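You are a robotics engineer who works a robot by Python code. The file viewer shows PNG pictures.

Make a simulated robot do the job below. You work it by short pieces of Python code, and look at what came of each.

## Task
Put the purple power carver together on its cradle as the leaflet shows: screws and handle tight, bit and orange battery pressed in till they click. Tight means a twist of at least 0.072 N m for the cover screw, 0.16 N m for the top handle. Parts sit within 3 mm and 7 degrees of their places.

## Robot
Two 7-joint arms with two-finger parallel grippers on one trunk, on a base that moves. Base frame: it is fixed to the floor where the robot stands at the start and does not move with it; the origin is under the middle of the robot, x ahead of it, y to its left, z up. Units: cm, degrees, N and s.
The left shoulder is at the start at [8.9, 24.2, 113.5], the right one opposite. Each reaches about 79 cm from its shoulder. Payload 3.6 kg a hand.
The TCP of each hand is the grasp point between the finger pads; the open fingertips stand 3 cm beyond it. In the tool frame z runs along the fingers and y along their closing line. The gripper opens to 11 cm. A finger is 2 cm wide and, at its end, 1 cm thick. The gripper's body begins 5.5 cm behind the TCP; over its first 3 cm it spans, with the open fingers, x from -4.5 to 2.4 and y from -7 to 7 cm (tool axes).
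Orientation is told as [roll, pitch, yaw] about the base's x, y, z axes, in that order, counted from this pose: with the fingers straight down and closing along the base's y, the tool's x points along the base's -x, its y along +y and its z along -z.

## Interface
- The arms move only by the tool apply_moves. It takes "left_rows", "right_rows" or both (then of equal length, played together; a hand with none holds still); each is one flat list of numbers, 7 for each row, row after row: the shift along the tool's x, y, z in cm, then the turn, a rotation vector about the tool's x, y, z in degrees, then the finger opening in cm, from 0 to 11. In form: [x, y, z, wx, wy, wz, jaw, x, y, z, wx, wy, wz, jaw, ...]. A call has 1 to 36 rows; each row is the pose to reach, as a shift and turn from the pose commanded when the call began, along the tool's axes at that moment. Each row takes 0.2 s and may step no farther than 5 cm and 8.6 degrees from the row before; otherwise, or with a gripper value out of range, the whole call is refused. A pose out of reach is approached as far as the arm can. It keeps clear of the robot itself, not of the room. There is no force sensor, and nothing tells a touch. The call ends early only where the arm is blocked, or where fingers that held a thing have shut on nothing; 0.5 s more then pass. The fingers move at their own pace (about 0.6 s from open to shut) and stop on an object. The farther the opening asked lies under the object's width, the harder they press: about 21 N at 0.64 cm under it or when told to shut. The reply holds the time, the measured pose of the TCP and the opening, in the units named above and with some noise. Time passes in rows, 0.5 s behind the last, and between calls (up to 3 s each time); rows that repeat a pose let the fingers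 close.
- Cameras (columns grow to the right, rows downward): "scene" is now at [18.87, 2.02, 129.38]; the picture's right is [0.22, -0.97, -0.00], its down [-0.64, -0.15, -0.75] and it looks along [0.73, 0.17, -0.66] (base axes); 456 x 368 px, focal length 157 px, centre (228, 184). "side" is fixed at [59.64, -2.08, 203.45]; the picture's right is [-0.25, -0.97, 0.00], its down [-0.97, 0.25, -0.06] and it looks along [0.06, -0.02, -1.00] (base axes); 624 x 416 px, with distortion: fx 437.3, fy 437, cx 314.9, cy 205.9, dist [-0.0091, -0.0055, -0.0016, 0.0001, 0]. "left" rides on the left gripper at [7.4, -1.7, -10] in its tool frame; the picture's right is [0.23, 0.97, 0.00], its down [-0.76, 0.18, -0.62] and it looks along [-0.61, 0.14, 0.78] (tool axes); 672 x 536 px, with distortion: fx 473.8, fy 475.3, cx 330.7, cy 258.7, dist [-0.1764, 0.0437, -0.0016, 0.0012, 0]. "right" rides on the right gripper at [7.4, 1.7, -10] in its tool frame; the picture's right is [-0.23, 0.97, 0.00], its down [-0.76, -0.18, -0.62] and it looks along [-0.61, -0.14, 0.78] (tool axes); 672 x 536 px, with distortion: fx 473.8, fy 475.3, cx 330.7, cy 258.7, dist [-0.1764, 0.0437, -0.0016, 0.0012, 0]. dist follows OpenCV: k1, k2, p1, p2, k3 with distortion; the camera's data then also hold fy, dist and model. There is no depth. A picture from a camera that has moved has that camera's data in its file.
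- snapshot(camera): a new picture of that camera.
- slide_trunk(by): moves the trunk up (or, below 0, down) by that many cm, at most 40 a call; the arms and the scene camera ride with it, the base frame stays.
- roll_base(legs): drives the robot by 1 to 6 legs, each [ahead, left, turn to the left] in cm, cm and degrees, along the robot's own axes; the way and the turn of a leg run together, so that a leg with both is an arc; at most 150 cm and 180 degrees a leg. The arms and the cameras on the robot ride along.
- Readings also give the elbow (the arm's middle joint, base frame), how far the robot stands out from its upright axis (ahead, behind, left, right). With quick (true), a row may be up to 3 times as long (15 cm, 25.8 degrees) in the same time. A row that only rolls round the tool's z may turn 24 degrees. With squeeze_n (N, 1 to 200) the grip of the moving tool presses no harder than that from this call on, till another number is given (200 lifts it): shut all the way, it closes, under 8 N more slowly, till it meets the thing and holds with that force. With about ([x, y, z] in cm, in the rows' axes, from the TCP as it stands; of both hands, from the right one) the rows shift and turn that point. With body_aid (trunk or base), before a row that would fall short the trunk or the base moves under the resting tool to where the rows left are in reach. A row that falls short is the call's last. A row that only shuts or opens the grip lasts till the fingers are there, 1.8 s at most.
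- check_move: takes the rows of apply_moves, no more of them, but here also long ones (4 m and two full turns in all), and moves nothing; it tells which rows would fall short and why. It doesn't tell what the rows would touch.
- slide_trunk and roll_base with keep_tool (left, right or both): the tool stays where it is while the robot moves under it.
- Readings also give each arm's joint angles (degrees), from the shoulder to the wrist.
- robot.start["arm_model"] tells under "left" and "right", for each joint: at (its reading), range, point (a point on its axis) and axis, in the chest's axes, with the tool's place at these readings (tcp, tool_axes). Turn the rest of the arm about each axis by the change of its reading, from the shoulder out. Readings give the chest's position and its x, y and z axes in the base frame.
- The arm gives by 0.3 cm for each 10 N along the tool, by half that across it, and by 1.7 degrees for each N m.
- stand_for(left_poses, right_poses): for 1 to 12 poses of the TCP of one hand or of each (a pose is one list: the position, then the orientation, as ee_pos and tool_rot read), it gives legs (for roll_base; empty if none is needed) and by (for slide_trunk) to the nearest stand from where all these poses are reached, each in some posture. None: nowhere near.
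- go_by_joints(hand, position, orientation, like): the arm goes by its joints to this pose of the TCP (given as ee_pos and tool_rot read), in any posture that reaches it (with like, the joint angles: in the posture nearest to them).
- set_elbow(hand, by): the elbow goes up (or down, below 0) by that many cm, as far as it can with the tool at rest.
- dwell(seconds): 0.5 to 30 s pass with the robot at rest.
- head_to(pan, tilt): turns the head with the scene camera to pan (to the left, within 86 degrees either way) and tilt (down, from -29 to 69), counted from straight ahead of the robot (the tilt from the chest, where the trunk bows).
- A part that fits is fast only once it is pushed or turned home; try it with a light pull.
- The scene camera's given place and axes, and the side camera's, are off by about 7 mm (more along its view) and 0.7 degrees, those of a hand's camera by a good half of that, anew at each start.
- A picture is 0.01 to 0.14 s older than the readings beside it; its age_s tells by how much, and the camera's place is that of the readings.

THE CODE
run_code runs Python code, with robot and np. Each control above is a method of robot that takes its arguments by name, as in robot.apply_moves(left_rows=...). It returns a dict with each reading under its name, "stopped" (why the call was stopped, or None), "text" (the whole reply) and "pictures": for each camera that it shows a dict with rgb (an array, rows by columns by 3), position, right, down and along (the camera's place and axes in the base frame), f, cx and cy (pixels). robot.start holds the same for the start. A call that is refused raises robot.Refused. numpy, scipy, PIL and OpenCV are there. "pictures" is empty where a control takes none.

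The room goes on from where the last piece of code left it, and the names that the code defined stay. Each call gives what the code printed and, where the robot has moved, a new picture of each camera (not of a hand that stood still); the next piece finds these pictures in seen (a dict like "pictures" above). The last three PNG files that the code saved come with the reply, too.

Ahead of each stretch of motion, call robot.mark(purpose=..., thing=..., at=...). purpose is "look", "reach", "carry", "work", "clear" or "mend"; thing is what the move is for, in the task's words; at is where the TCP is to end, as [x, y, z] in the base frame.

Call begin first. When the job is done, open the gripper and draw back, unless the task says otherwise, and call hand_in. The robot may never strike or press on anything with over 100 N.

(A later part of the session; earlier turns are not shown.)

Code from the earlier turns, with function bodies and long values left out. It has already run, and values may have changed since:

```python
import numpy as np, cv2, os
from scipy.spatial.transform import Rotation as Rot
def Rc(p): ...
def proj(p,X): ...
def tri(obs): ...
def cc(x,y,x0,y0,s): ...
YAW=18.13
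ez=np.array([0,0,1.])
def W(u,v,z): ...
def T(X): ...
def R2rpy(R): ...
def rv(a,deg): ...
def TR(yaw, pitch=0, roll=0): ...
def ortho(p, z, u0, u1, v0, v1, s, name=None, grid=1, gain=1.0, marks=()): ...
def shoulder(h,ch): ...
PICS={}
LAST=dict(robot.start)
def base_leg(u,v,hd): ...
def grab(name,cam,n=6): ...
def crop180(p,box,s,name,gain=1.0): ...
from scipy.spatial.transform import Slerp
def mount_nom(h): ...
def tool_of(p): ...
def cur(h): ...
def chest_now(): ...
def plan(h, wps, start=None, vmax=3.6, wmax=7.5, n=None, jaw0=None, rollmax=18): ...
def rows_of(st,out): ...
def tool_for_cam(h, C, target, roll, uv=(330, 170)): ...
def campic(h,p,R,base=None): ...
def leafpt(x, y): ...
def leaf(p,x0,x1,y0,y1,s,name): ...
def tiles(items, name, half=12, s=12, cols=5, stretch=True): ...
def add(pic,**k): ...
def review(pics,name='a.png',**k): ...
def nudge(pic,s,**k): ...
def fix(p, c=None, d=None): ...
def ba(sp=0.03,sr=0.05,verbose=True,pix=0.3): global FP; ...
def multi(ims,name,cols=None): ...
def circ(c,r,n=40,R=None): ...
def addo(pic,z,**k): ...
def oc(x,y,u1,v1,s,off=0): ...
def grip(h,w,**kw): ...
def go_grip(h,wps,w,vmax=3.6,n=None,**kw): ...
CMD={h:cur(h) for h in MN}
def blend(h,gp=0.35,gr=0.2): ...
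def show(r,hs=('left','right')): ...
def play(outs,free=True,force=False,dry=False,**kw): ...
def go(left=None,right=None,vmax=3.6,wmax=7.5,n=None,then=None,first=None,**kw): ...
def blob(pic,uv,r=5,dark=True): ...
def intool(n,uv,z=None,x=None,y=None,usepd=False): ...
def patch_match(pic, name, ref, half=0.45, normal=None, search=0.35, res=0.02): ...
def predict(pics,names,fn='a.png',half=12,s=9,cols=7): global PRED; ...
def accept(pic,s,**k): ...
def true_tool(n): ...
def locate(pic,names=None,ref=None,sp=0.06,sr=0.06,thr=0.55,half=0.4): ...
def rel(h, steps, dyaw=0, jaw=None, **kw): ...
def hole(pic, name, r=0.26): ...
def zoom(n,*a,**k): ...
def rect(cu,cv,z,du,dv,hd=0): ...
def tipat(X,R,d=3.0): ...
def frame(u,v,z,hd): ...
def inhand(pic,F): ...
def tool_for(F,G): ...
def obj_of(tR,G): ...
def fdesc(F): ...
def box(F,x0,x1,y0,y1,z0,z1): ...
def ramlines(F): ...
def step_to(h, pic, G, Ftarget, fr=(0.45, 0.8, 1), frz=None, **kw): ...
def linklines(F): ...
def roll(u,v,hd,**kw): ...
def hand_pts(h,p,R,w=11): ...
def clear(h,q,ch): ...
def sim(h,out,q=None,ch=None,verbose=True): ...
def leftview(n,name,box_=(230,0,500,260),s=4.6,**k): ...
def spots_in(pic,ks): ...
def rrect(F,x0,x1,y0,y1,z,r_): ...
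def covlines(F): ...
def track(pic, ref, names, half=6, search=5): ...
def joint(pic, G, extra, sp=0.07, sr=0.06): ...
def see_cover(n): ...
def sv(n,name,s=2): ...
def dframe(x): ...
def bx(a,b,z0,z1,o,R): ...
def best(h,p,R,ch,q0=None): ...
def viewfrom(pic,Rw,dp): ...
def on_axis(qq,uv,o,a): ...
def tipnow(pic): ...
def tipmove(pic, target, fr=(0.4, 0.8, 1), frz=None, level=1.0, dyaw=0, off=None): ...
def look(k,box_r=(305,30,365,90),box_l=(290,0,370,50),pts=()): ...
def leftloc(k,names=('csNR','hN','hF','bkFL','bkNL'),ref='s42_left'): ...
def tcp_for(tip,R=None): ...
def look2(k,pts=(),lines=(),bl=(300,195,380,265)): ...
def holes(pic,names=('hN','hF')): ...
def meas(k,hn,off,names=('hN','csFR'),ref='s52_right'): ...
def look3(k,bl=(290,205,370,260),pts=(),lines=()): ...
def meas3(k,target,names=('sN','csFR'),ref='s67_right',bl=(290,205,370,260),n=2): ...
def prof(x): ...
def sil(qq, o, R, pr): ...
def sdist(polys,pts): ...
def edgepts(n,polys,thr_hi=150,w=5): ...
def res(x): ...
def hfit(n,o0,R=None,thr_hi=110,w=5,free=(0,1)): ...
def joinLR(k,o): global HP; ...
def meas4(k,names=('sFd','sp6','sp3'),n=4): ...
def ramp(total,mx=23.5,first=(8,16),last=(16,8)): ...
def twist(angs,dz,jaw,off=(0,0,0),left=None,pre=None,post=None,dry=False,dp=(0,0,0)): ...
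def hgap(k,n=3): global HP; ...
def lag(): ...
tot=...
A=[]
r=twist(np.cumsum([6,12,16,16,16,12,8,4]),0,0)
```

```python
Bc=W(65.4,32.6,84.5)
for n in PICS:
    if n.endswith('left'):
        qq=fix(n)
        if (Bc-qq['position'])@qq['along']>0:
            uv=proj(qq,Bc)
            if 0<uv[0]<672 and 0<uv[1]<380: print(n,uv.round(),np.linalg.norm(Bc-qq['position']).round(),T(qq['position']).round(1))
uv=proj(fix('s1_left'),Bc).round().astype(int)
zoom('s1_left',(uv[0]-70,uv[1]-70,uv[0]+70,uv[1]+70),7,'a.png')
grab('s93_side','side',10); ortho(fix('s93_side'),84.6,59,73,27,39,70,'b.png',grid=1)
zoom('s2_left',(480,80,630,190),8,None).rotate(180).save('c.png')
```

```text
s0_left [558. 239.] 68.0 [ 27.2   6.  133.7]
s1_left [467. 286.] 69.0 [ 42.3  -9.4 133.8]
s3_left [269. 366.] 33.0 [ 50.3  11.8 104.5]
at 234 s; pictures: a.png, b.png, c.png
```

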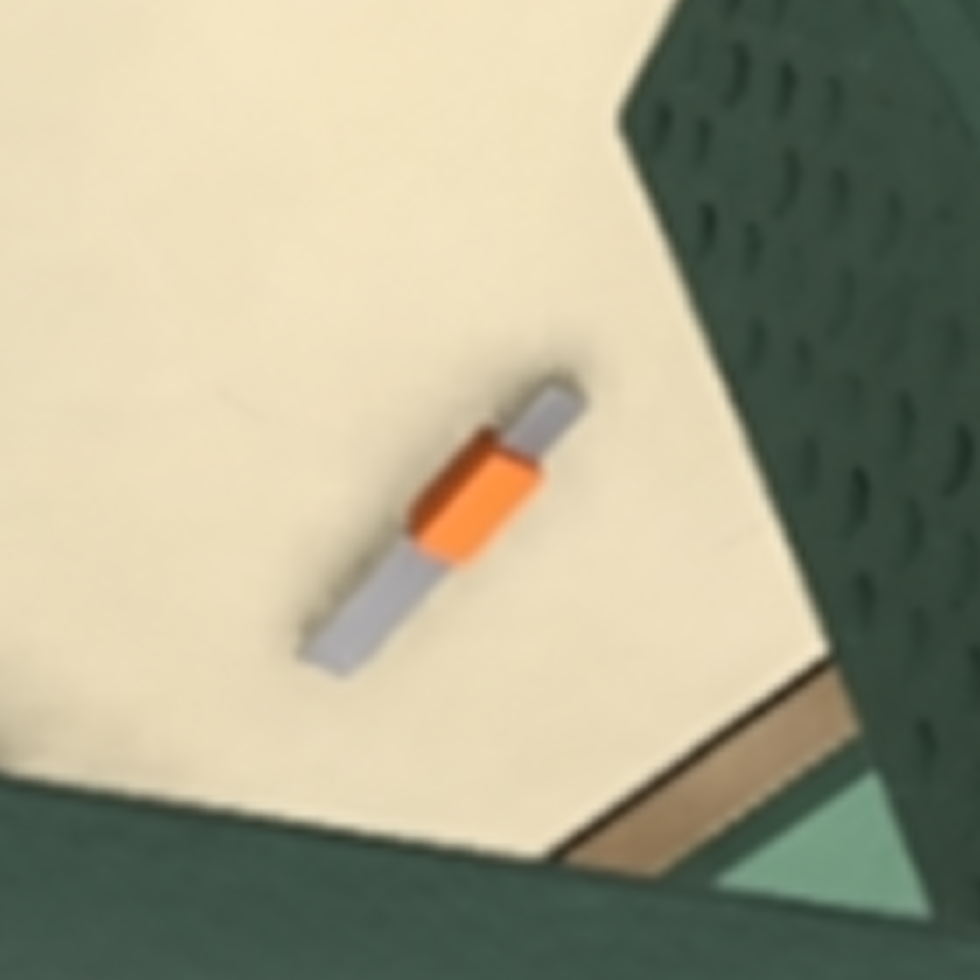

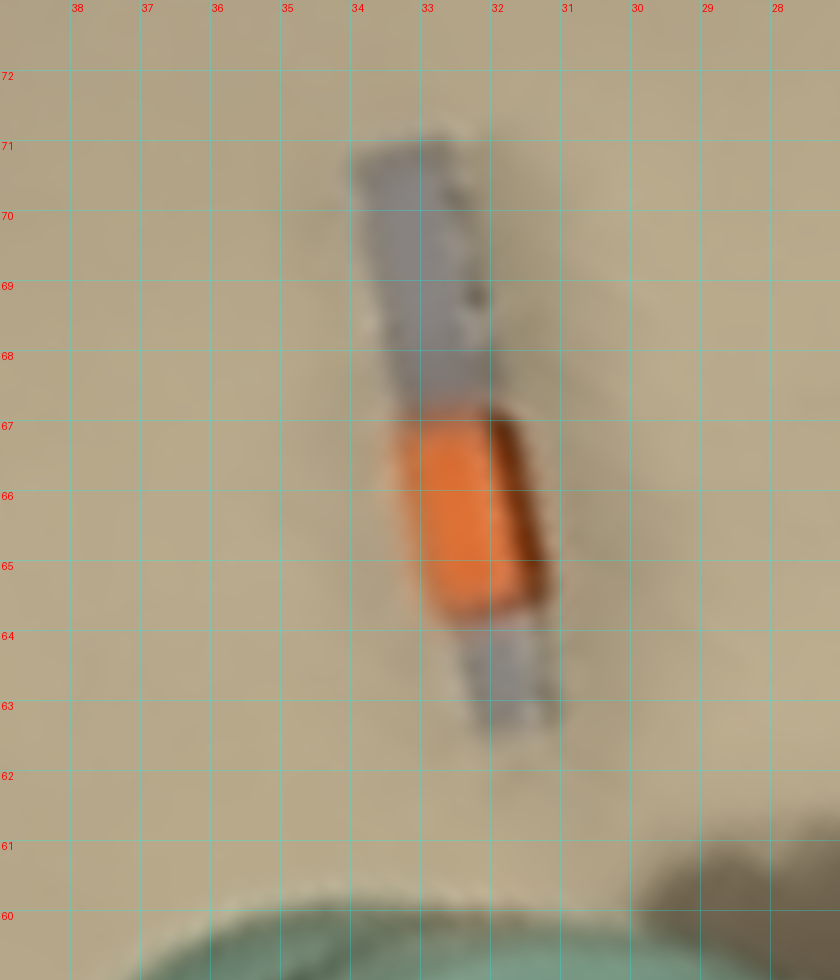

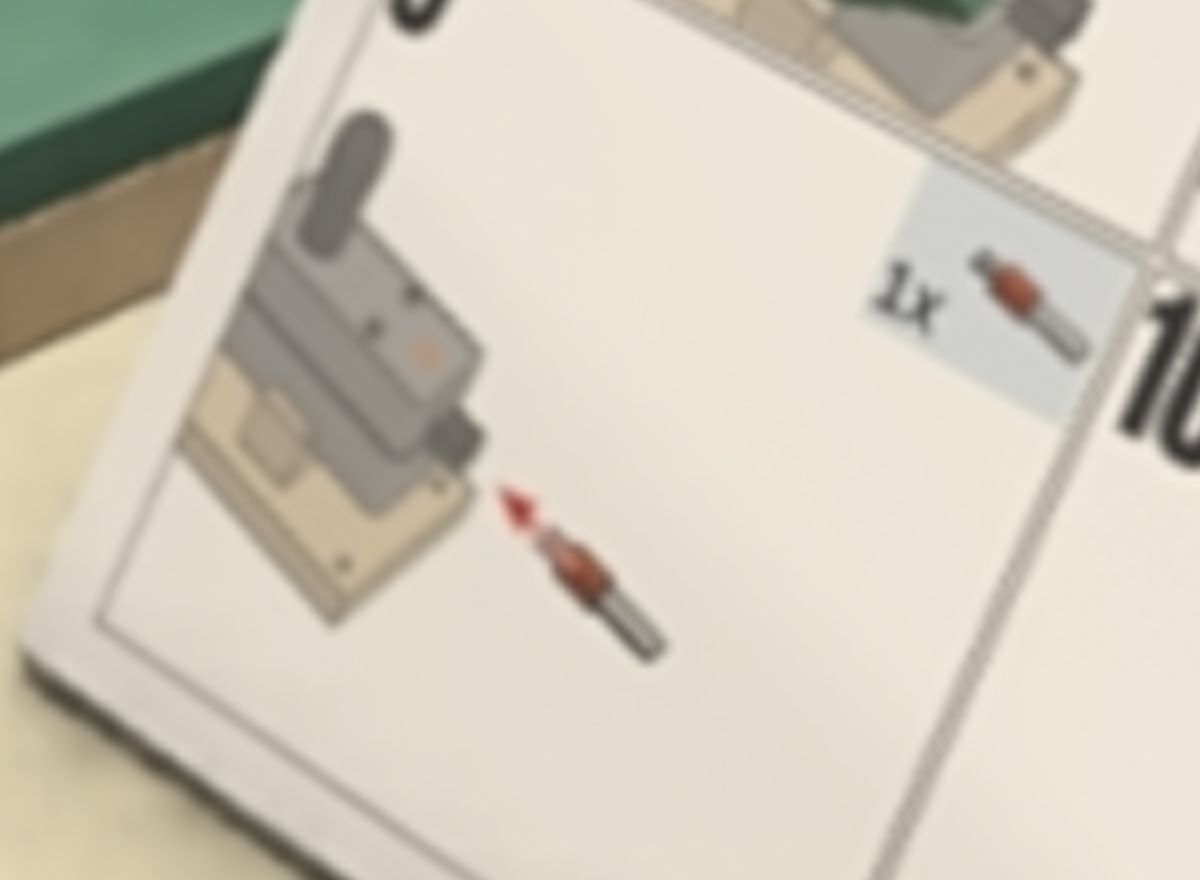

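```python
SOCK=W(60.6,-29.9,92.45); BAT=W(98.3,-21,84.03); BAY=W(60.77,2.82,93.45)
def chest_for(u,v,hd):
    bx_,by_,bh=LAST['robot x, y, heading']; c0=chest_now(); D=rv(ez,YAW+hd-bh); return W(u,v,0)+D@(c0[0]-[bx_,by_,0]),D@c0[1]
for st in [(27.5,-29.5,25),(28,-30,18),(28,-26,18)]:
    ch=chest_for(*st); print(st,'shoulders',[T(ch[0]+ch[1]@[1.94,s_*24.17,0]).round(1) for s_ in(-1,1)])
    pc,Rc_=tool_for_cam('right',W(87.5,-43.5,100),SOCK,0,uv=(330,240)); print('  cam pose',T(pc).round(1),R2rpy(rv(ez,-YAW)@Rc_).round(0),*best('right',pc,Rc_,ch,q0=np.array([95,40,-105,105,-120,100,40.])))
    Rb=TR(204,-15); print('  battery',*best('right',BAT+[0,0,4.5],Rb,ch,q0=np.array([85,9,-109,38,-103,82,0.])),hand_pts('right',BAT+[0,0,4.5],Rb,7)[:,0].max())
    Rb=TR(270,-15); print('  bay',*best('right',BAY+[0,0,4.5],Rb,ch,q0=np.array([95,9,-109,60,-103,82,0.])))
    print('  insert',*best('left',W(60.6,-34,95),TR(90,10),ch,q0=np.array([95,10,-105,80,-110,90,30.])))
print('pick',*best('left',W(65.7,32.25,87.2),TR(192,10),chest_now()))
def pose(p,R): return [*map(float,p),*map(float,R2rpy(R))]
print(robot.stand_for(left_poses=[pose(W(60.6,v,95),TR(90,10)) for v in(-31,-36)],right_poses=[pose(pc,Rc_),pose(BAT+[0,0,4.5],TR(204,-15)),pose(BAY+[0,0,4.5],TR(270,-15))])['text'])
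print(hand_pts('right',pc,Rc_).round(1)); print(hand_pts('left',W(60.6,-35,95),TR(90,10),2).round(1))
```

```text
(27.5, -29.5, 25) shoulders [array([ 42.4, -49.1, 125.6]), array([ 21.9,  -5.3, 125.6])]
  cam pose [ 76.6 -38.   97.1] [-11. -38. 170.] [ 78.  59. -91.  87. -89. 100.  30.] 0.0 [ 69. -64. 120.] 56
  battery [  78.    4.  -97.   11. -106.   66.   -8.] 0.28 [ 69. -36. 116.] 9 105.21335391946624
  bay [  93.   -9. -105.   74. -114.   72.    0.] 0.0 [ 67. -29. 124.] 14
  insert [  71.  -21.  -94.   74. -159.  125.  -58.] 5.29 [ 51.  -7. 114.] 2
(28, -30, 18) shoulders [array([ 40.4, -51.2, 125.6]), array([ 25.4,  -5.3, 125.6])]
  cam pose [ 76.6 -38.   97.1] [-11. -38. 170.] [ 81.  47. -93.  80. -90. 102.  28.] 0.0 [ 68. -64. 120.] 54
  battery [  79.   -6. -121.    8.  -80.   62.   -9.] 2.93 [ 68. -40. 117.] 6 105.21335391946624
  bay [  90.  -19. -103.   64. -113.   74.   -8.] 0.0 [ 63. -30. 122.] 4
  insert [  89.  -21. -107.   82. -126.  102.  -35.] 0.12 [ 56. -10. 122.] 2
(28, -26, 18) shoulders [array([ 40.4, -47.2, 125.6]), array([ 25.4,  -1.3, 125.6])]
  cam pose [ 76.6 -38.   97.1] [-11. -38. 170.] [ 81.  52. -94.  82. -91. 104.  23.] 0.0 [ 67. -62. 120.] 53
  battery [  79.   -3. -121.    8.  -80.   63.  -13.] 1.41 [ 69. -37. 117.] 6 105.21335391946624
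  bay [  93.  -11. -105.   78. -114.   72.   -1.] 0.0 [ 66. -30. 124.] 12
  insert [  72.  -21.  -94.   74. -156.  124.  -51.] 4.77 [ 54.  -7. 114.] 2
pick [  65.   57.  -81.   74. -125.   94.   -0.] 0.0 [ 42.  38. 116.] 39
legs: None
by: None
[[ 78.4 -31.9 105.2]
 [ 80.9 -33.2 108.7]
 [ 76.2 -39.  104.1]
 [ 78.8 -40.3 107.6]
 [ 74.1 -46.1 103. ]
 [ 76.7 -47.4 106.5]
 [ 83.7 -32.8 100.9]
 [ 86.3 -34.1 104.4]
 [ 81.6 -39.9  99.8]
 [ 84.1 -41.2 103.3]
 [ 79.5 -47.   98.8]
 [ 82.  -48.3 102.2]
 [ 75.9 -30.9  96.3]
 [ 72.3 -43.2  94.5]
 [ 77.5 -31.1  95.1]
 [ 73.8 -43.5  93.2]
 [ 89.  -44.3  98.6]
 [ 86.7 -43.1  98.7]]
[[ 68.1 -31.5 101.2]
 [ 68.1 -32.3 105.6]
 [ 60.6 -31.5 101.2]
 [ 60.6 -32.3 105.6]
 [ 53.1 -31.5 101.2]
 [ 53.1 -32.3 105.6]
 [ 68.1 -38.3 100. ]
 [ 68.1 -39.1 104.4]
 [ 60.6 -38.3 100. ]
 [ 60.6 -39.1 104.4]
 [ 53.1 -38.3 100. ]
 [ 53.1 -39.1 104.4]
 [ 62.6 -33.5  92.2]
 [ 58.6 -33.5  92.2]
 [ 62.6 -35.5  91.9]
 [ 58.6 -35.5  91.9]
 [ 62.8 -46.1 103.2]
 [ 62.3 -43.9 102.1]]
at 234 s; pictures: scene, side
```

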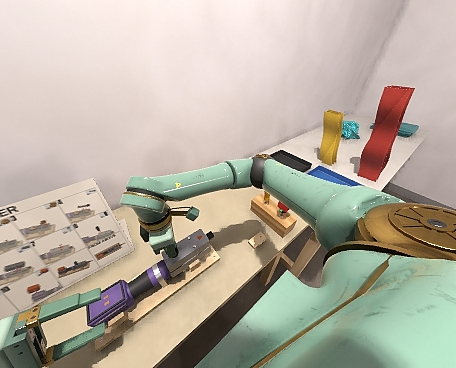

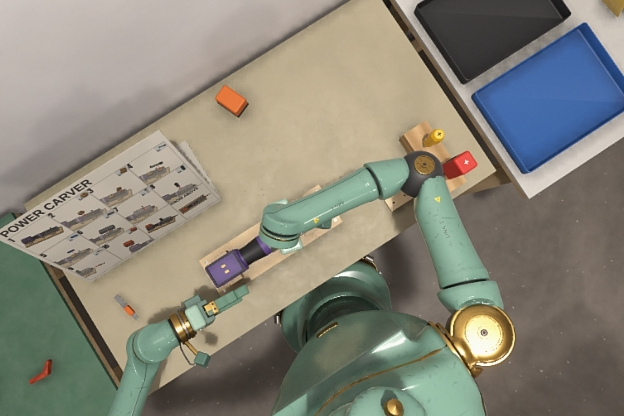

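```python
D1=(27,-33,8); ch1=chest_for(*D1); c0=chest_now()
pc,Rc_=tool_for_cam('right',W(86.5,-44.5,99.5),SOCK,0,uv=(330,240))
print('  cam pose',T(pc).round(1),*best('right',pc,Rc_,ch1,q0=np.array([95,40,-105,105,-120,100,40.])))
for v in(-31.5,-36): print('  insert',*best('left',W(60.6,v,95),TR(90),ch1,q0=np.array([95,10,-105,80,-110,90,30.])))
def here(p,R,ch): D=c0[1]@ch[1].T; return c0[0]+D@(p-ch[0]),Rot.from_matrix(D@R).as_matrix()
pr,Rr_=here(pc+[0,0,9],Rc_,ch1); print(T(pr)); print(hand_pts('right',pr,Rr_)[-6:].round(1))
p,Rk=CMD['right']; pl,Rl=CMD['left']
wayR=[(p+[0,0,5.0],Rk@rv([0,0,1],-12),6),(p+W(2,-1.5,6.5),Rk@rv([0,0,1],-40),8),(pr,Rr_,10.8)]
BC=W(65.7,32.2,84.68)
wayL=[(pl+W(2,5,2),Slerp([0,1],Rot.from_matrix([Rl,TR(192)]))(0.15).as_matrix(),10),(BC+W(-1.5,-3,13),Slerp([0,1],Rot.from_matrix([Rl,TR(192)]))(0.9).as_matrix(),5),(BC+[0,0,7.5],TR(192),4.5)]
print(np.degrees(Rot.from_matrix(TR(192)@Rl.T).magnitude()))
go(right=wayR,left=wayL,vmax=3.2,wmax=8,dry=True)
```

```text
cam pose [ 75.8 -38.5  96.7] [ 82.  25. -95.  63. -90. 106.  23.] 0.0 [ 65. -63. 119.] 48
  insert [  96.    3. -112.  105. -118.   81.  -18.] 0.0 [ 60.  -5. 125.] 26
  insert [  95.   -4. -111.   98. -117.   82.  -19.] 0.0 [ 60.  -9. 124.] 19
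[ 68.204 -22.863 105.745]
[[ 68.8 -15.7 105. ]
 [ 63.  -27.2 103.1]
 [ 70.3 -16.2 103.8]
 [ 64.5 -27.7 101.9]
 [ 79.3 -31.2 107.1]
 [ 77.3 -29.7 107.2]]
171.57744057244923
24 rows; left hand would fall short: row 2, 3, 4, 5, 6, 7, 8, 9, 10, 11, 12, 13, 14, 15, 16, 17, 18, 19, 20, 21, 22, 23, 24 (row 2: joint 7 at its end (1 is at the shoulder); short by 1.2 cm and 6.0 degrees; another posture of the arm reaches the last pose; with body_aid the robot looks for a place from which the rows are in reach)
  sim left [ 113.   55. -145.   89.  -91.   59. -170.] err 59.86 elbow [ 44.  38. 129.] min elbow z 106 clear {'red': 68.9, 'yellow': 70.9}
  sim right [  85.   28.  -82.   70. -101.  121.   26.] err 0.01 elbow [ 54. -47. 121.] min elbow z 117 clear {'red': 8.8, 'yellow': 12.3}
at 234 s; pictures: scene, side
```

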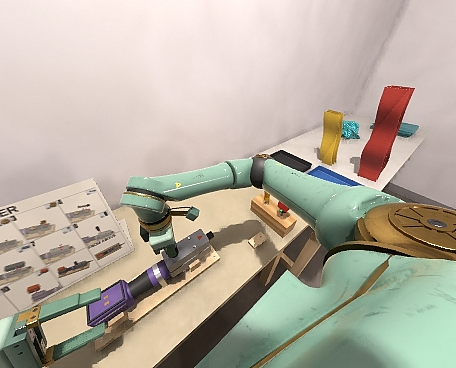

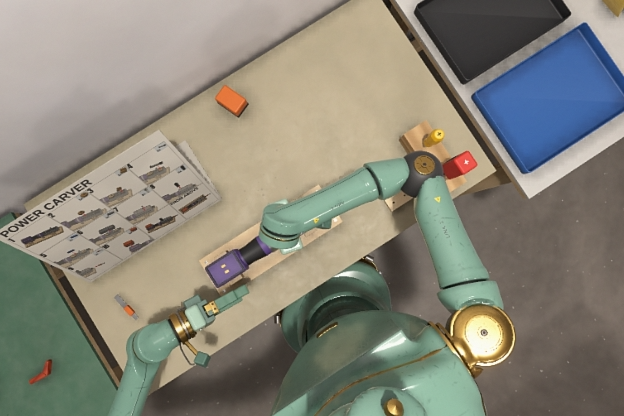

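```python
def swing(Ra,Rb,s_,long=False,st=None):
    w=np.cross(Ra[:,2],Rb[:,2]); w=w/max(np.linalg.norm(w),1e-9)*np.arccos(np.clip(Ra[:,2]@Rb[:,2],-1,1))
    a=np.degrees(Rot.from_matrix((Rot.from_rotvec(w).as_matrix()@Ra).T@Rb).as_rotvec()[2])
    if long: a-=np.sign(a)*360
    swing.a=a; return Rot.from_rotvec(w*(s_ if st is None else st)).as_matrix()@Ra@rv([0,0,1],a*s_)
swing(Rl,TR(192),1); lg=swing.a>0; print(swing.a)
wayL=[(pl+W(2.5,5,0.5),swing(Rl,TR(192),.2,lg),10),(W(60.5,19,101.5),swing(Rl,TR(192),.55,lg),7),(BC+W(-1,-2.5,12),swing(Rl,TR(192),.88,lg),5),(BC+[0,0,7.5],TR(192),4.5)]
go(right=wayR,left=wayL,vmax=3.2,wmax=8.2,dry=True)
out=plan('left',wayL,start=CMD['left'],vmax=3.2,wmax=8.2)[1]
for o_ in out[::3]:
    h_=hand_pts('left',o_[0],o_[1],o_[2]); print(T(o_[0]).round(0),h_.min(0).round(0),h_.max(0).round(0))
```

```text
169.813033509857
27 rows; every row is in reach
  sim left [  62.   65.  -72.   90. -131.   93.    8.] err 0.01 elbow [ 39.  41. 118.] min elbow z 114 clear {'red': 68.9, 'yellow': 70.7}
  sim right [  85.   28.  -82.   70. -102.  121.   26.] err 0.01 elbow [ 54. -47. 121.] min elbow z 117 clear {'red': 8.8, 'yellow': 12.3}
[ 54.   3. 104.] [45. -2. 97.] [ 60.  15. 115.]
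[ 55.   6. 104.] [49.  0. 98.] [ 63.  19. 116.]
[ 57.   9. 104.] [50.  4. 99.] [ 66.  22. 117.]
[ 58.  13. 103.] [50.  9. 99.] [ 67.  24. 117.]
[ 60.  17. 102.] [52. 14. 99.] [ 67.  27. 116.]
[ 61.  21. 101.] [52. 17. 97.] [ 69.  32. 113.]
[ 63.  25. 100.] [54. 20. 96.] [ 71.  36. 111.]
[64. 28. 98.] [57. 22. 94.] [ 74.  39. 109.]
[65. 31. 94.] [60. 24. 91.] [ 75.  39. 105.]
at 234 s; pictures: scene, side
```

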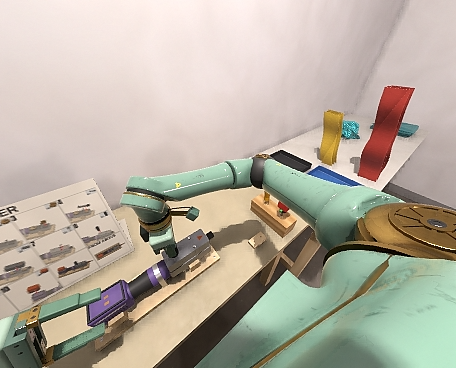

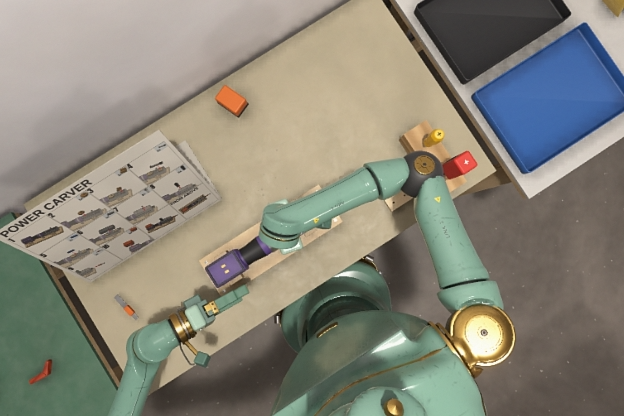

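```python
wayR=[(p+[0,0,5.5],Rk@rv([0,0,1],-12),6),(p+W(2.5,-2,7.0),Rk@rv([0,0,1],-40),8),(pr+[0,0,1],Rr_,10.8)]
out=plan('right',wayR,start=CMD['right'],n=27,jaw0=5)[1]
cl=min(min(np.linalg.norm(h_-[60.7,-16,min(h_[2],101.7)]) for h_ in hand_pts('right',o_[0],o_[1],o_[2]-2)[-6:]) for o_ in out[5:]); print('finger to handle axis',cl); assert cl>2.6
robot.mark(purpose='reach',thing='bit',at=list(BC+[0,0,2.45]))
go(right=wayR,left=wayL,vmax=3.2,wmax=8.2,first={'right':5})
grab('s94_left','left'); grab('s94_right','right')
zoom('s94_left',(230,0,430,220),5,'a.png',gain=1.1); sv('s94_right','b.png')
```

```text
finger to handle axis 3.726519449726267
t 240.5 stopped: None chest [ 23.8 -10.9 125.6]
  left w 4.42 q [  62.   66.  -71.   90. -132.   94.    8.] elb [ 39.  41. 118.]
  right w 10.83 q [  86.   29.  -81.   71. -102.  122.   27.] elb [ 54. -47. 121.]
   {"left joints allow a turn about the tool's z of": [180.0, -180.0], "right joints allow a turn about the tool's z of": [150.0, -200.0]}
  meas left [65.59 32.23 92.26] [  -0.08    0.11 -167.79] meas-cmd [-0.11  0.03  0.08] [ 0.1  -0.09  0.21]
  meas right [ 68.04 -22.93 106.72] [-10.82 -39.03 159.97] meas-cmd [-0.17 -0.07 -0.03] [-0.06 -0.04  0.  ]
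at 240 s; pictures: scene, right, left, side, a.png, b.png
```

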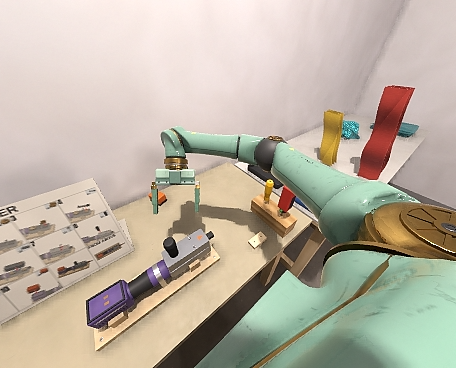

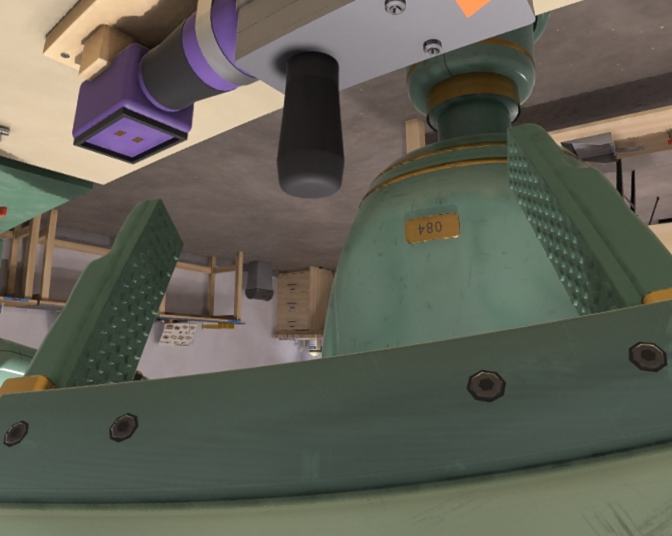

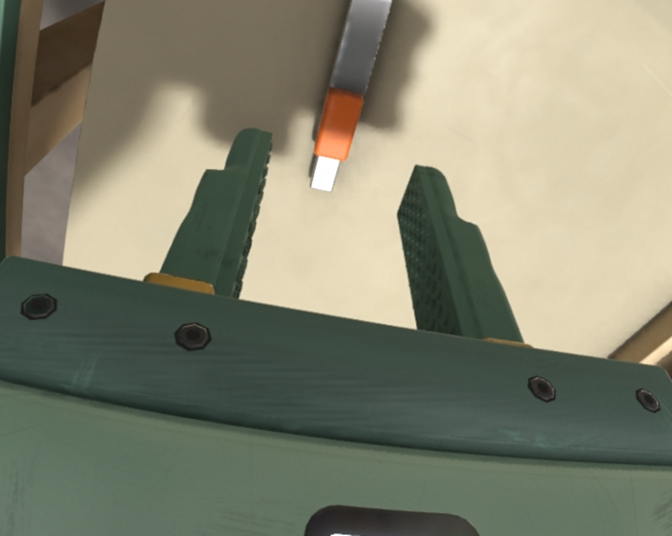

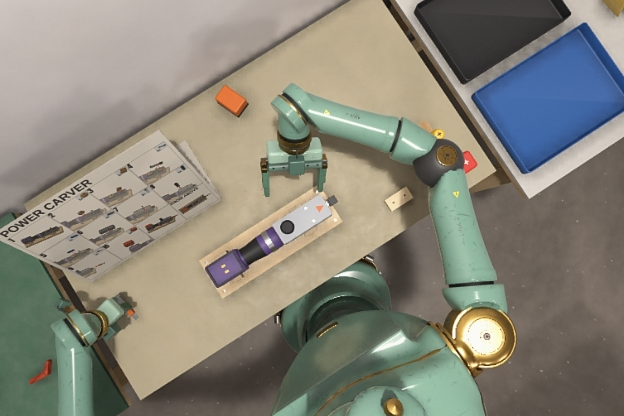

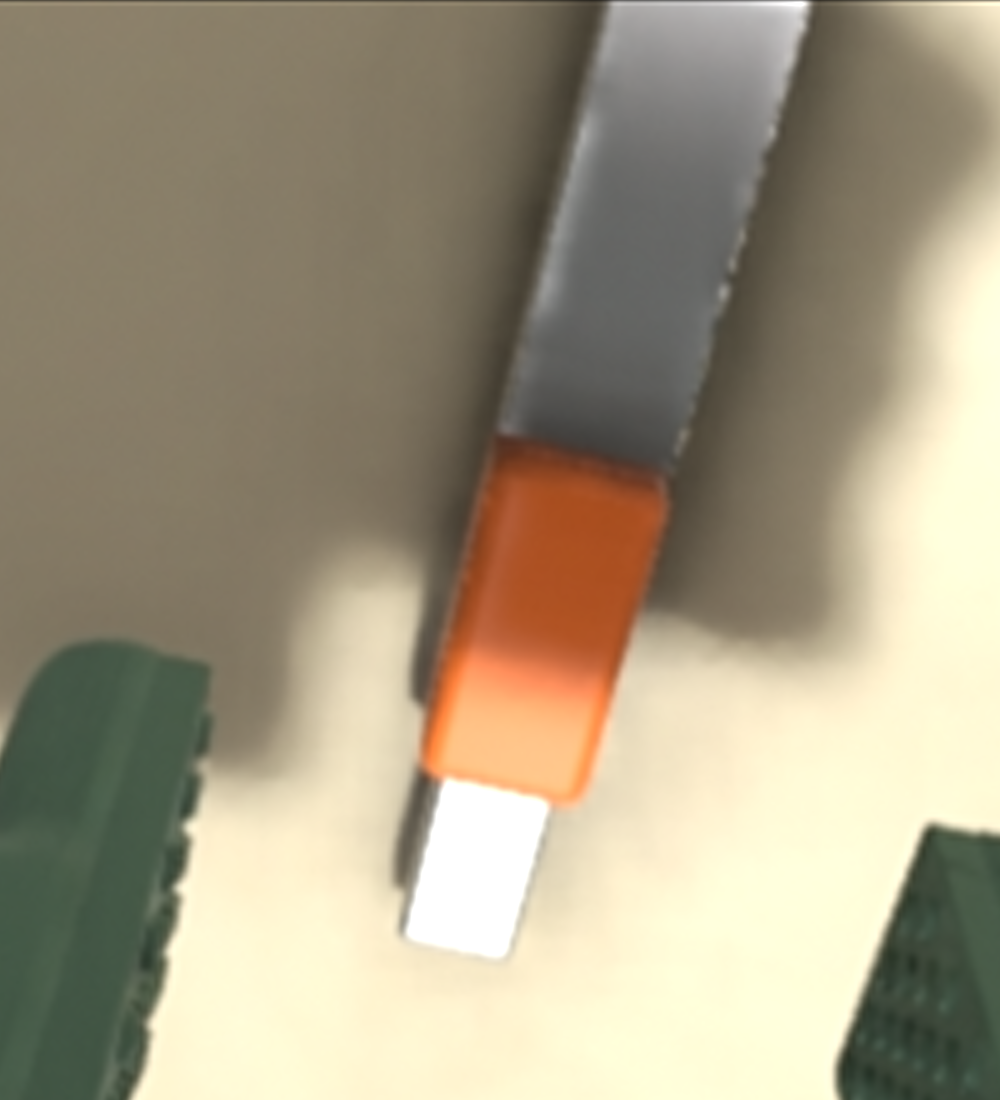

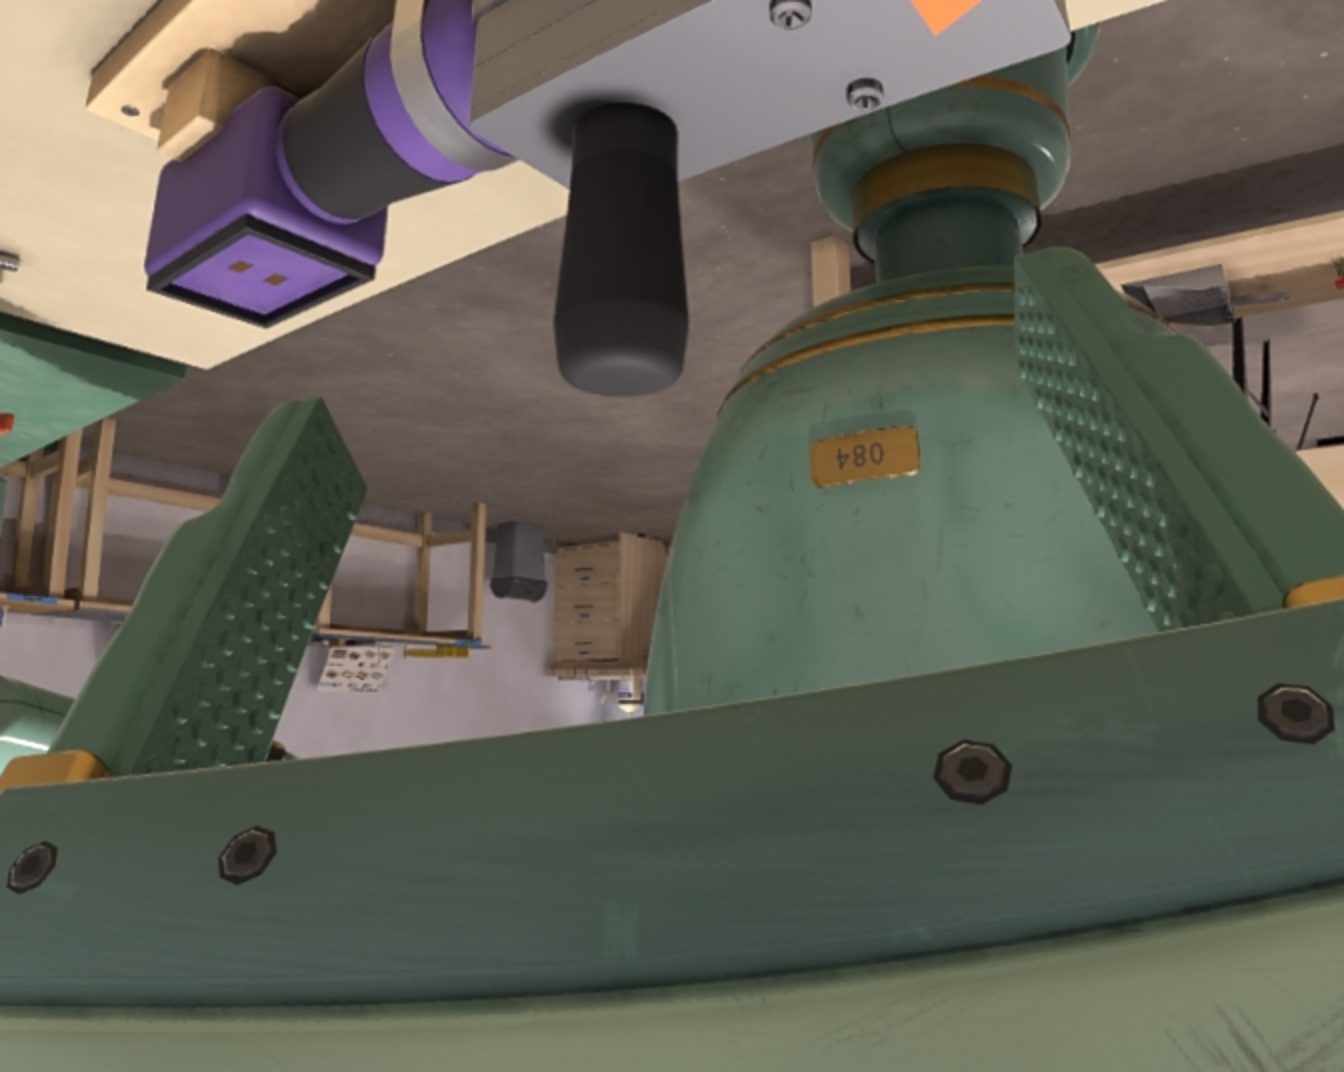

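```python
q94=fix('s94_left'); q1=fix('s1_left'); c94=lambda x,y:cc(x,y,230,0,5); c1_=lambda x,y:cc(x,y,397,216,7)
for nm,a,b in [('tangL',(404,938),(590,402)),('tangR',(509,960),(560,381)),('colL',(423,768),(545,470)),('colR',(585,805),(497,446)),('colBL',(495,455),(462,570)),('colBR',(668,490),(412,540))]:
    X,e=tri([(q94,c94(*a)),(q1,c1_(*b))]); print(nm,T(X),e)
ortho(q94,85.2,61.5,70.5,29,35.5,110,'a.png',grid=1)
```

```text
tangL [62.421 31.977 84.906] [array([ 0.5, -0.2]), array([0.2, 0. ])]
tangR [62.515 31.087 84.834] [array([-1. ,  0.5]), array([-0.4, -0. ])]
colL [64.067 32.501 85.08 ] [array([ 1.1, -0.5]), array([0.4, 0. ])]
colR [64.287 31.195 85.083] [array([-0.3,  0.1]), array([-0.1,  0. ])]
colBL [66.797 33.083 85.281] [array([ 2.4, -1.2]), array([ 0.7, -0. ])]
colBR [67.013 31.779 85.074] [array([ 1.1, -0.6]), array([ 0.3, -0. ])]
at 240 s; pictures: a.png
```

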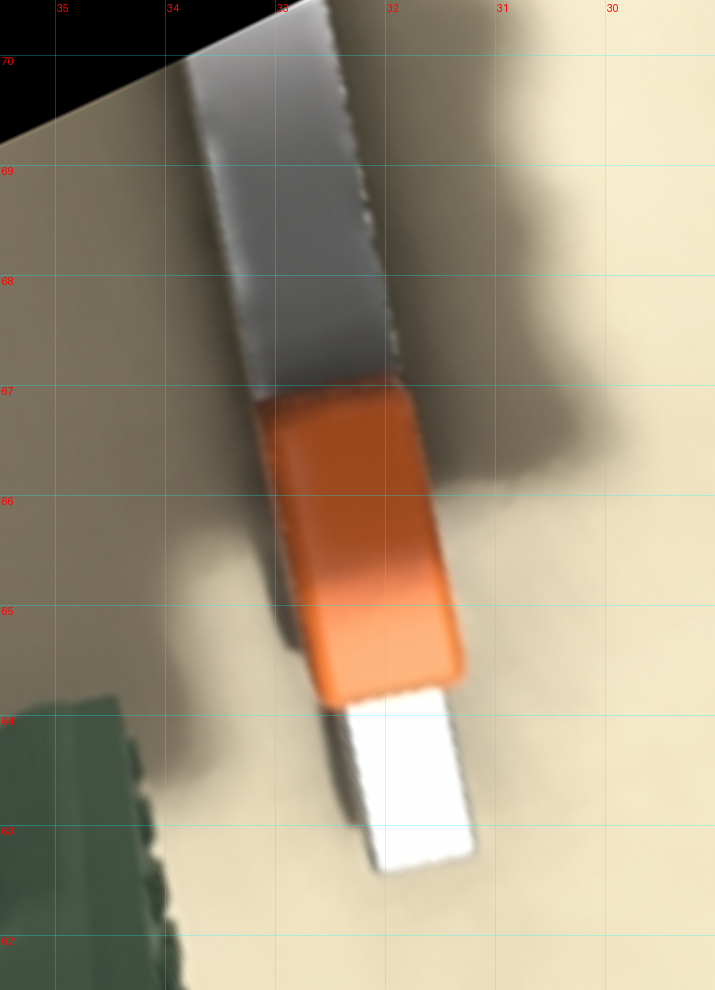

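```python
bh=11.7; bd=W(np.cos(np.radians(bh)),np.sin(np.radians(bh)),0); BC=W(65.55,32.15,84.58)
t,R=true_tool('s94_left'); d=np.r_[(BC+0.2*bd)[:2],87.08]-t; print(T(d))
p,Rk=CMD['left']; Rn=Rot.from_matrix(TR(180+bh)@R.T@Rk).as_matrix()
play({'left':[(p+d*[a,a,b],Rn,j) for a,b,j in[(.6,.15,4),(1,.45,3.4),(1,.75,2.8),(1,.93,2.6),(1,1,2.6)]]},free=False)
grab('s95_left','left'); zoom('s95_left',(230,30,430,290),4.5,'a.png',gain=1.3)
ortho(fix('s95_left'),85.13,61.5,71.5,29,35.5,100,'b.png',grid=1,gain=1.3)
```

```text
[ 0.155 -0.037 -5.183]
t 241.9 stopped: None chest [ 23.8 -10.9 125.6]
  left w 2.51 q [  56.   62.  -71.   84. -131.   86.    8.] elb [ 39.  39. 115.]
   {"left joints allow a turn about the tool's z of": [180.0, -180.0]}
  meas left [65.79 32.32 87.19] [   0.31    0.2  -168.35] meas-cmd [-0.03  0.15  0.17] [-0.18 -0.33  0.12]
at 242 s; pictures: scene, left, side, a.png, b.png
```

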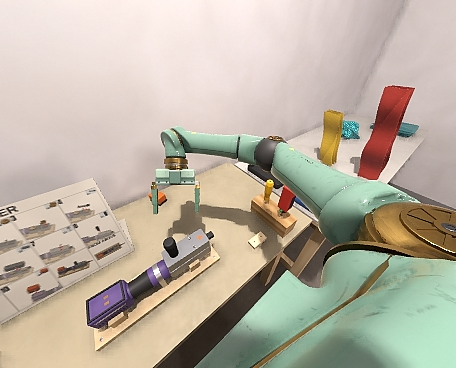

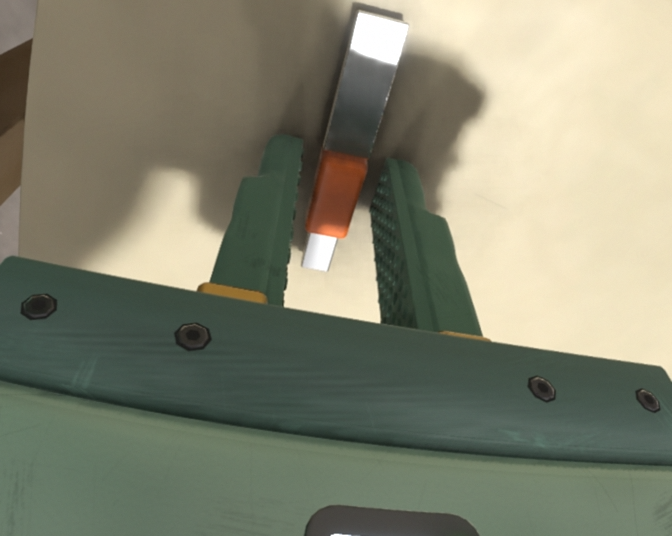

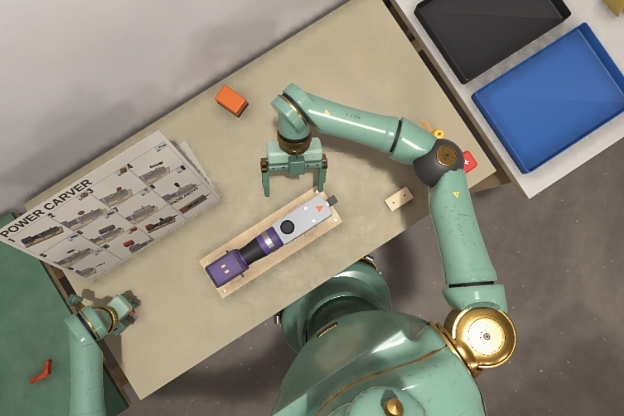

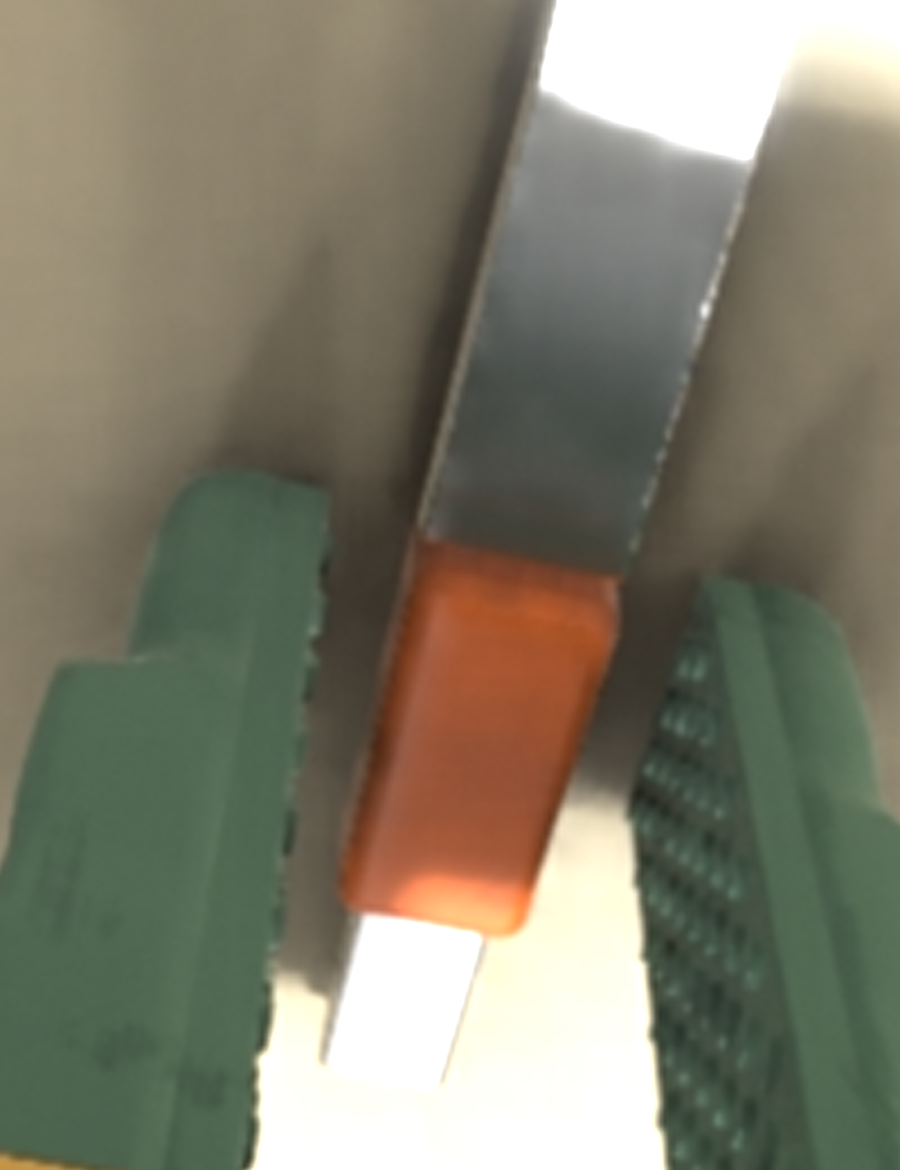

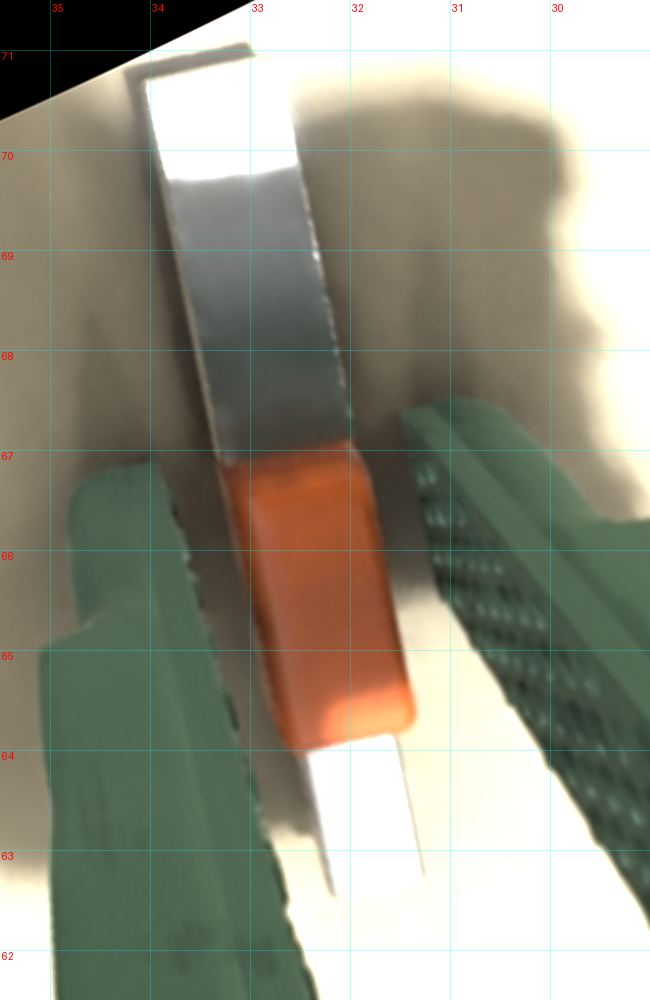

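```python
p,Rk=CMD['left']
play({'left':[(p+[0,0,-.12],Rk,2.6),(p+[0,0,-.12],Rk,0)]},free=False,squeeze_n=200)
grab('s96_left','left'); zoom('s96_left',(260,0,430,290),4,'a.png',gain=1.0)
```

```text
t 242.6 stopped: None chest [ 23.8 -10.9 125.6]
  left w 1.29 q [  56.   62.  -71.   84. -131.   86.    8.] elb [ 40.  40. 115.]
   {"left joints allow a turn about the tool's z of": [180.0, -180.0]}
  meas left [65.78 32.17 87.  ] [   0.16    0.16 -168.33] meas-cmd [-0.03  0.    0.1 ] [-0.05 -0.26  0.13]
at 243 s; pictures: scene, left, side, a.png
```

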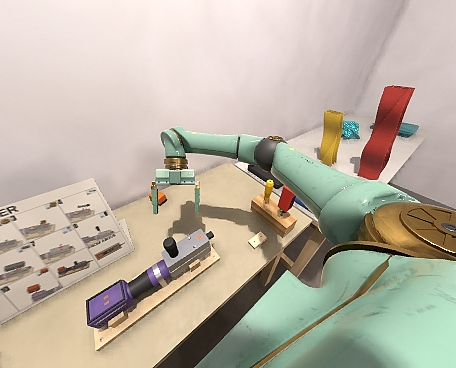

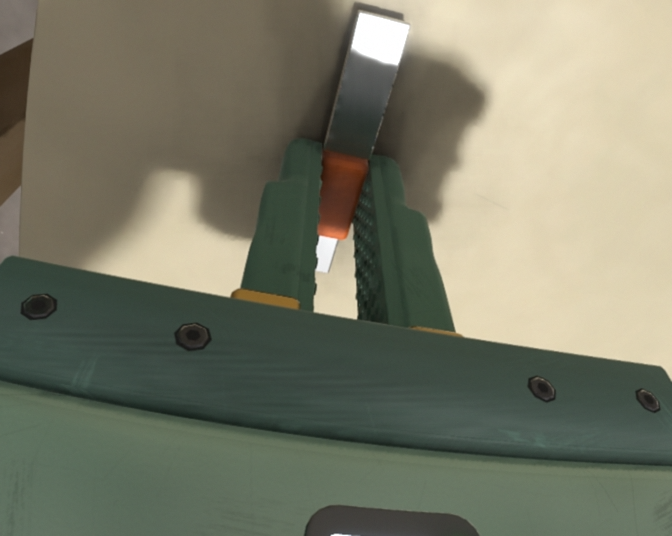

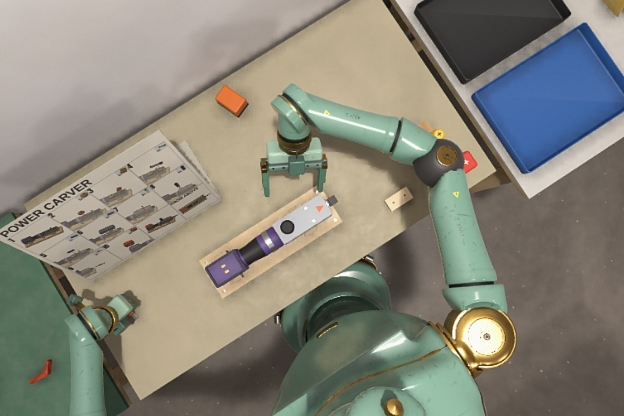

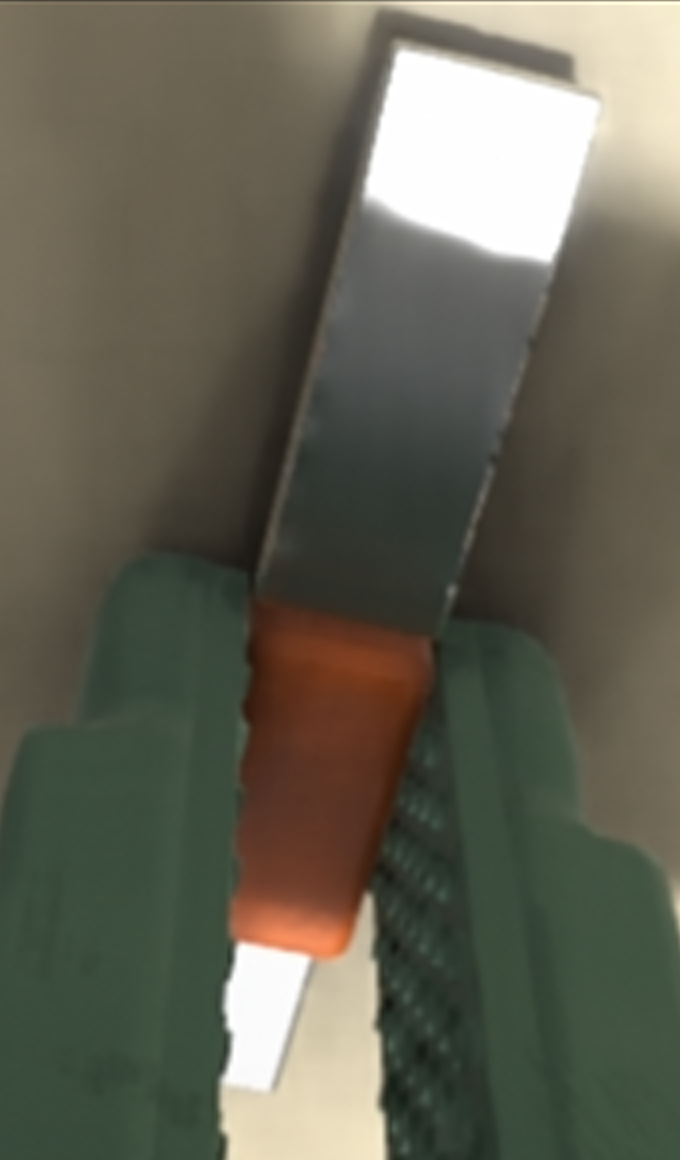

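```python
c0=chest_now(); ch1=chest_for(*D1)
pL,RL=here(W(60.6,-36,107.5),TR(89.7),ch1); print(T(pL))
p,Rk=CMD['left']
robot.mark(purpose='carry',thing='bit',at=list(W(60.6,-33.5,94.9)))
pre=[(p+[0,0,z],Rk,0) for z in(.4,1.4)]
out=pre+plan('left',[(p+W(-.6,-1.5,6),swing(Rk,RL,.08),0),(W(60,14,104),swing(Rk,RL,.5),0),(pL,RL,0)],start=pre[-1][:2],vmax=2.5)[1][1:]
sim('left',out); play({'left':out})
r=roll(*D1)
grab('s97_left','left',3); grab('s97_right','right')
print(clear('right',np.array(LAST['right_joint angles']),chest_now()))
sv('s97_right','a.png')
```

```text
[ 53.449 -18.351 107.499]
  sim left [  91.   -1.  -85.  102. -132.  118.  -36.] err 0.0 elbow [ 57.  10. 124.] min elbow z 115 clear {'red': 35.3, 'yellow': 38.1}
t 248.5 stopped: None chest [ 23.8 -10.9 125.6]
  left w 1.29 q [  92.   -0.  -85.  103. -132.  117.  -34.] elb [ 56.  10. 124.]
   {"left joints allow a turn about the tool's z of": [150.0, -230.0]}
  meas left [ 53.37 -18.24 107.52] [-0.19  0.25 82.22] meas-cmd [-0.08  0.11  0.02] [-0.27 -0.15  0.15]
t 250.6 stopped: None chest [ 30.3 -32.5 125.7]
  left w 1.29 q [  92.   -1.  -86.  102. -131.  117.  -35.] elb [ 60.  -7. 124.]
  right w 10.83 q [  86.   29.  -81.   71. -102.  122.   27.] elb [ 65. -65. 121.]
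 base [ 27.  -32.6   0. ] 7.870000000000001
  meas left [ 60.61 -35.96 107.48] [ 0.06 -0.14 89.39] meas-cmd [-0.02 -0.01 -0.06] [ 0.14  0.07 -0.28]
  meas right [ 75.85 -38.64 106.84] [-10.81 -39.1  167.45] meas-cmd [ 0.02 -0.1   0.08] [-0.09  0.01 -0.08]
{'red': np.float64(8.894220586104009), 'yellow': np.float64(11.908950633084881)}
at 251 s; pictures: scene, right, left, side, a.png
```

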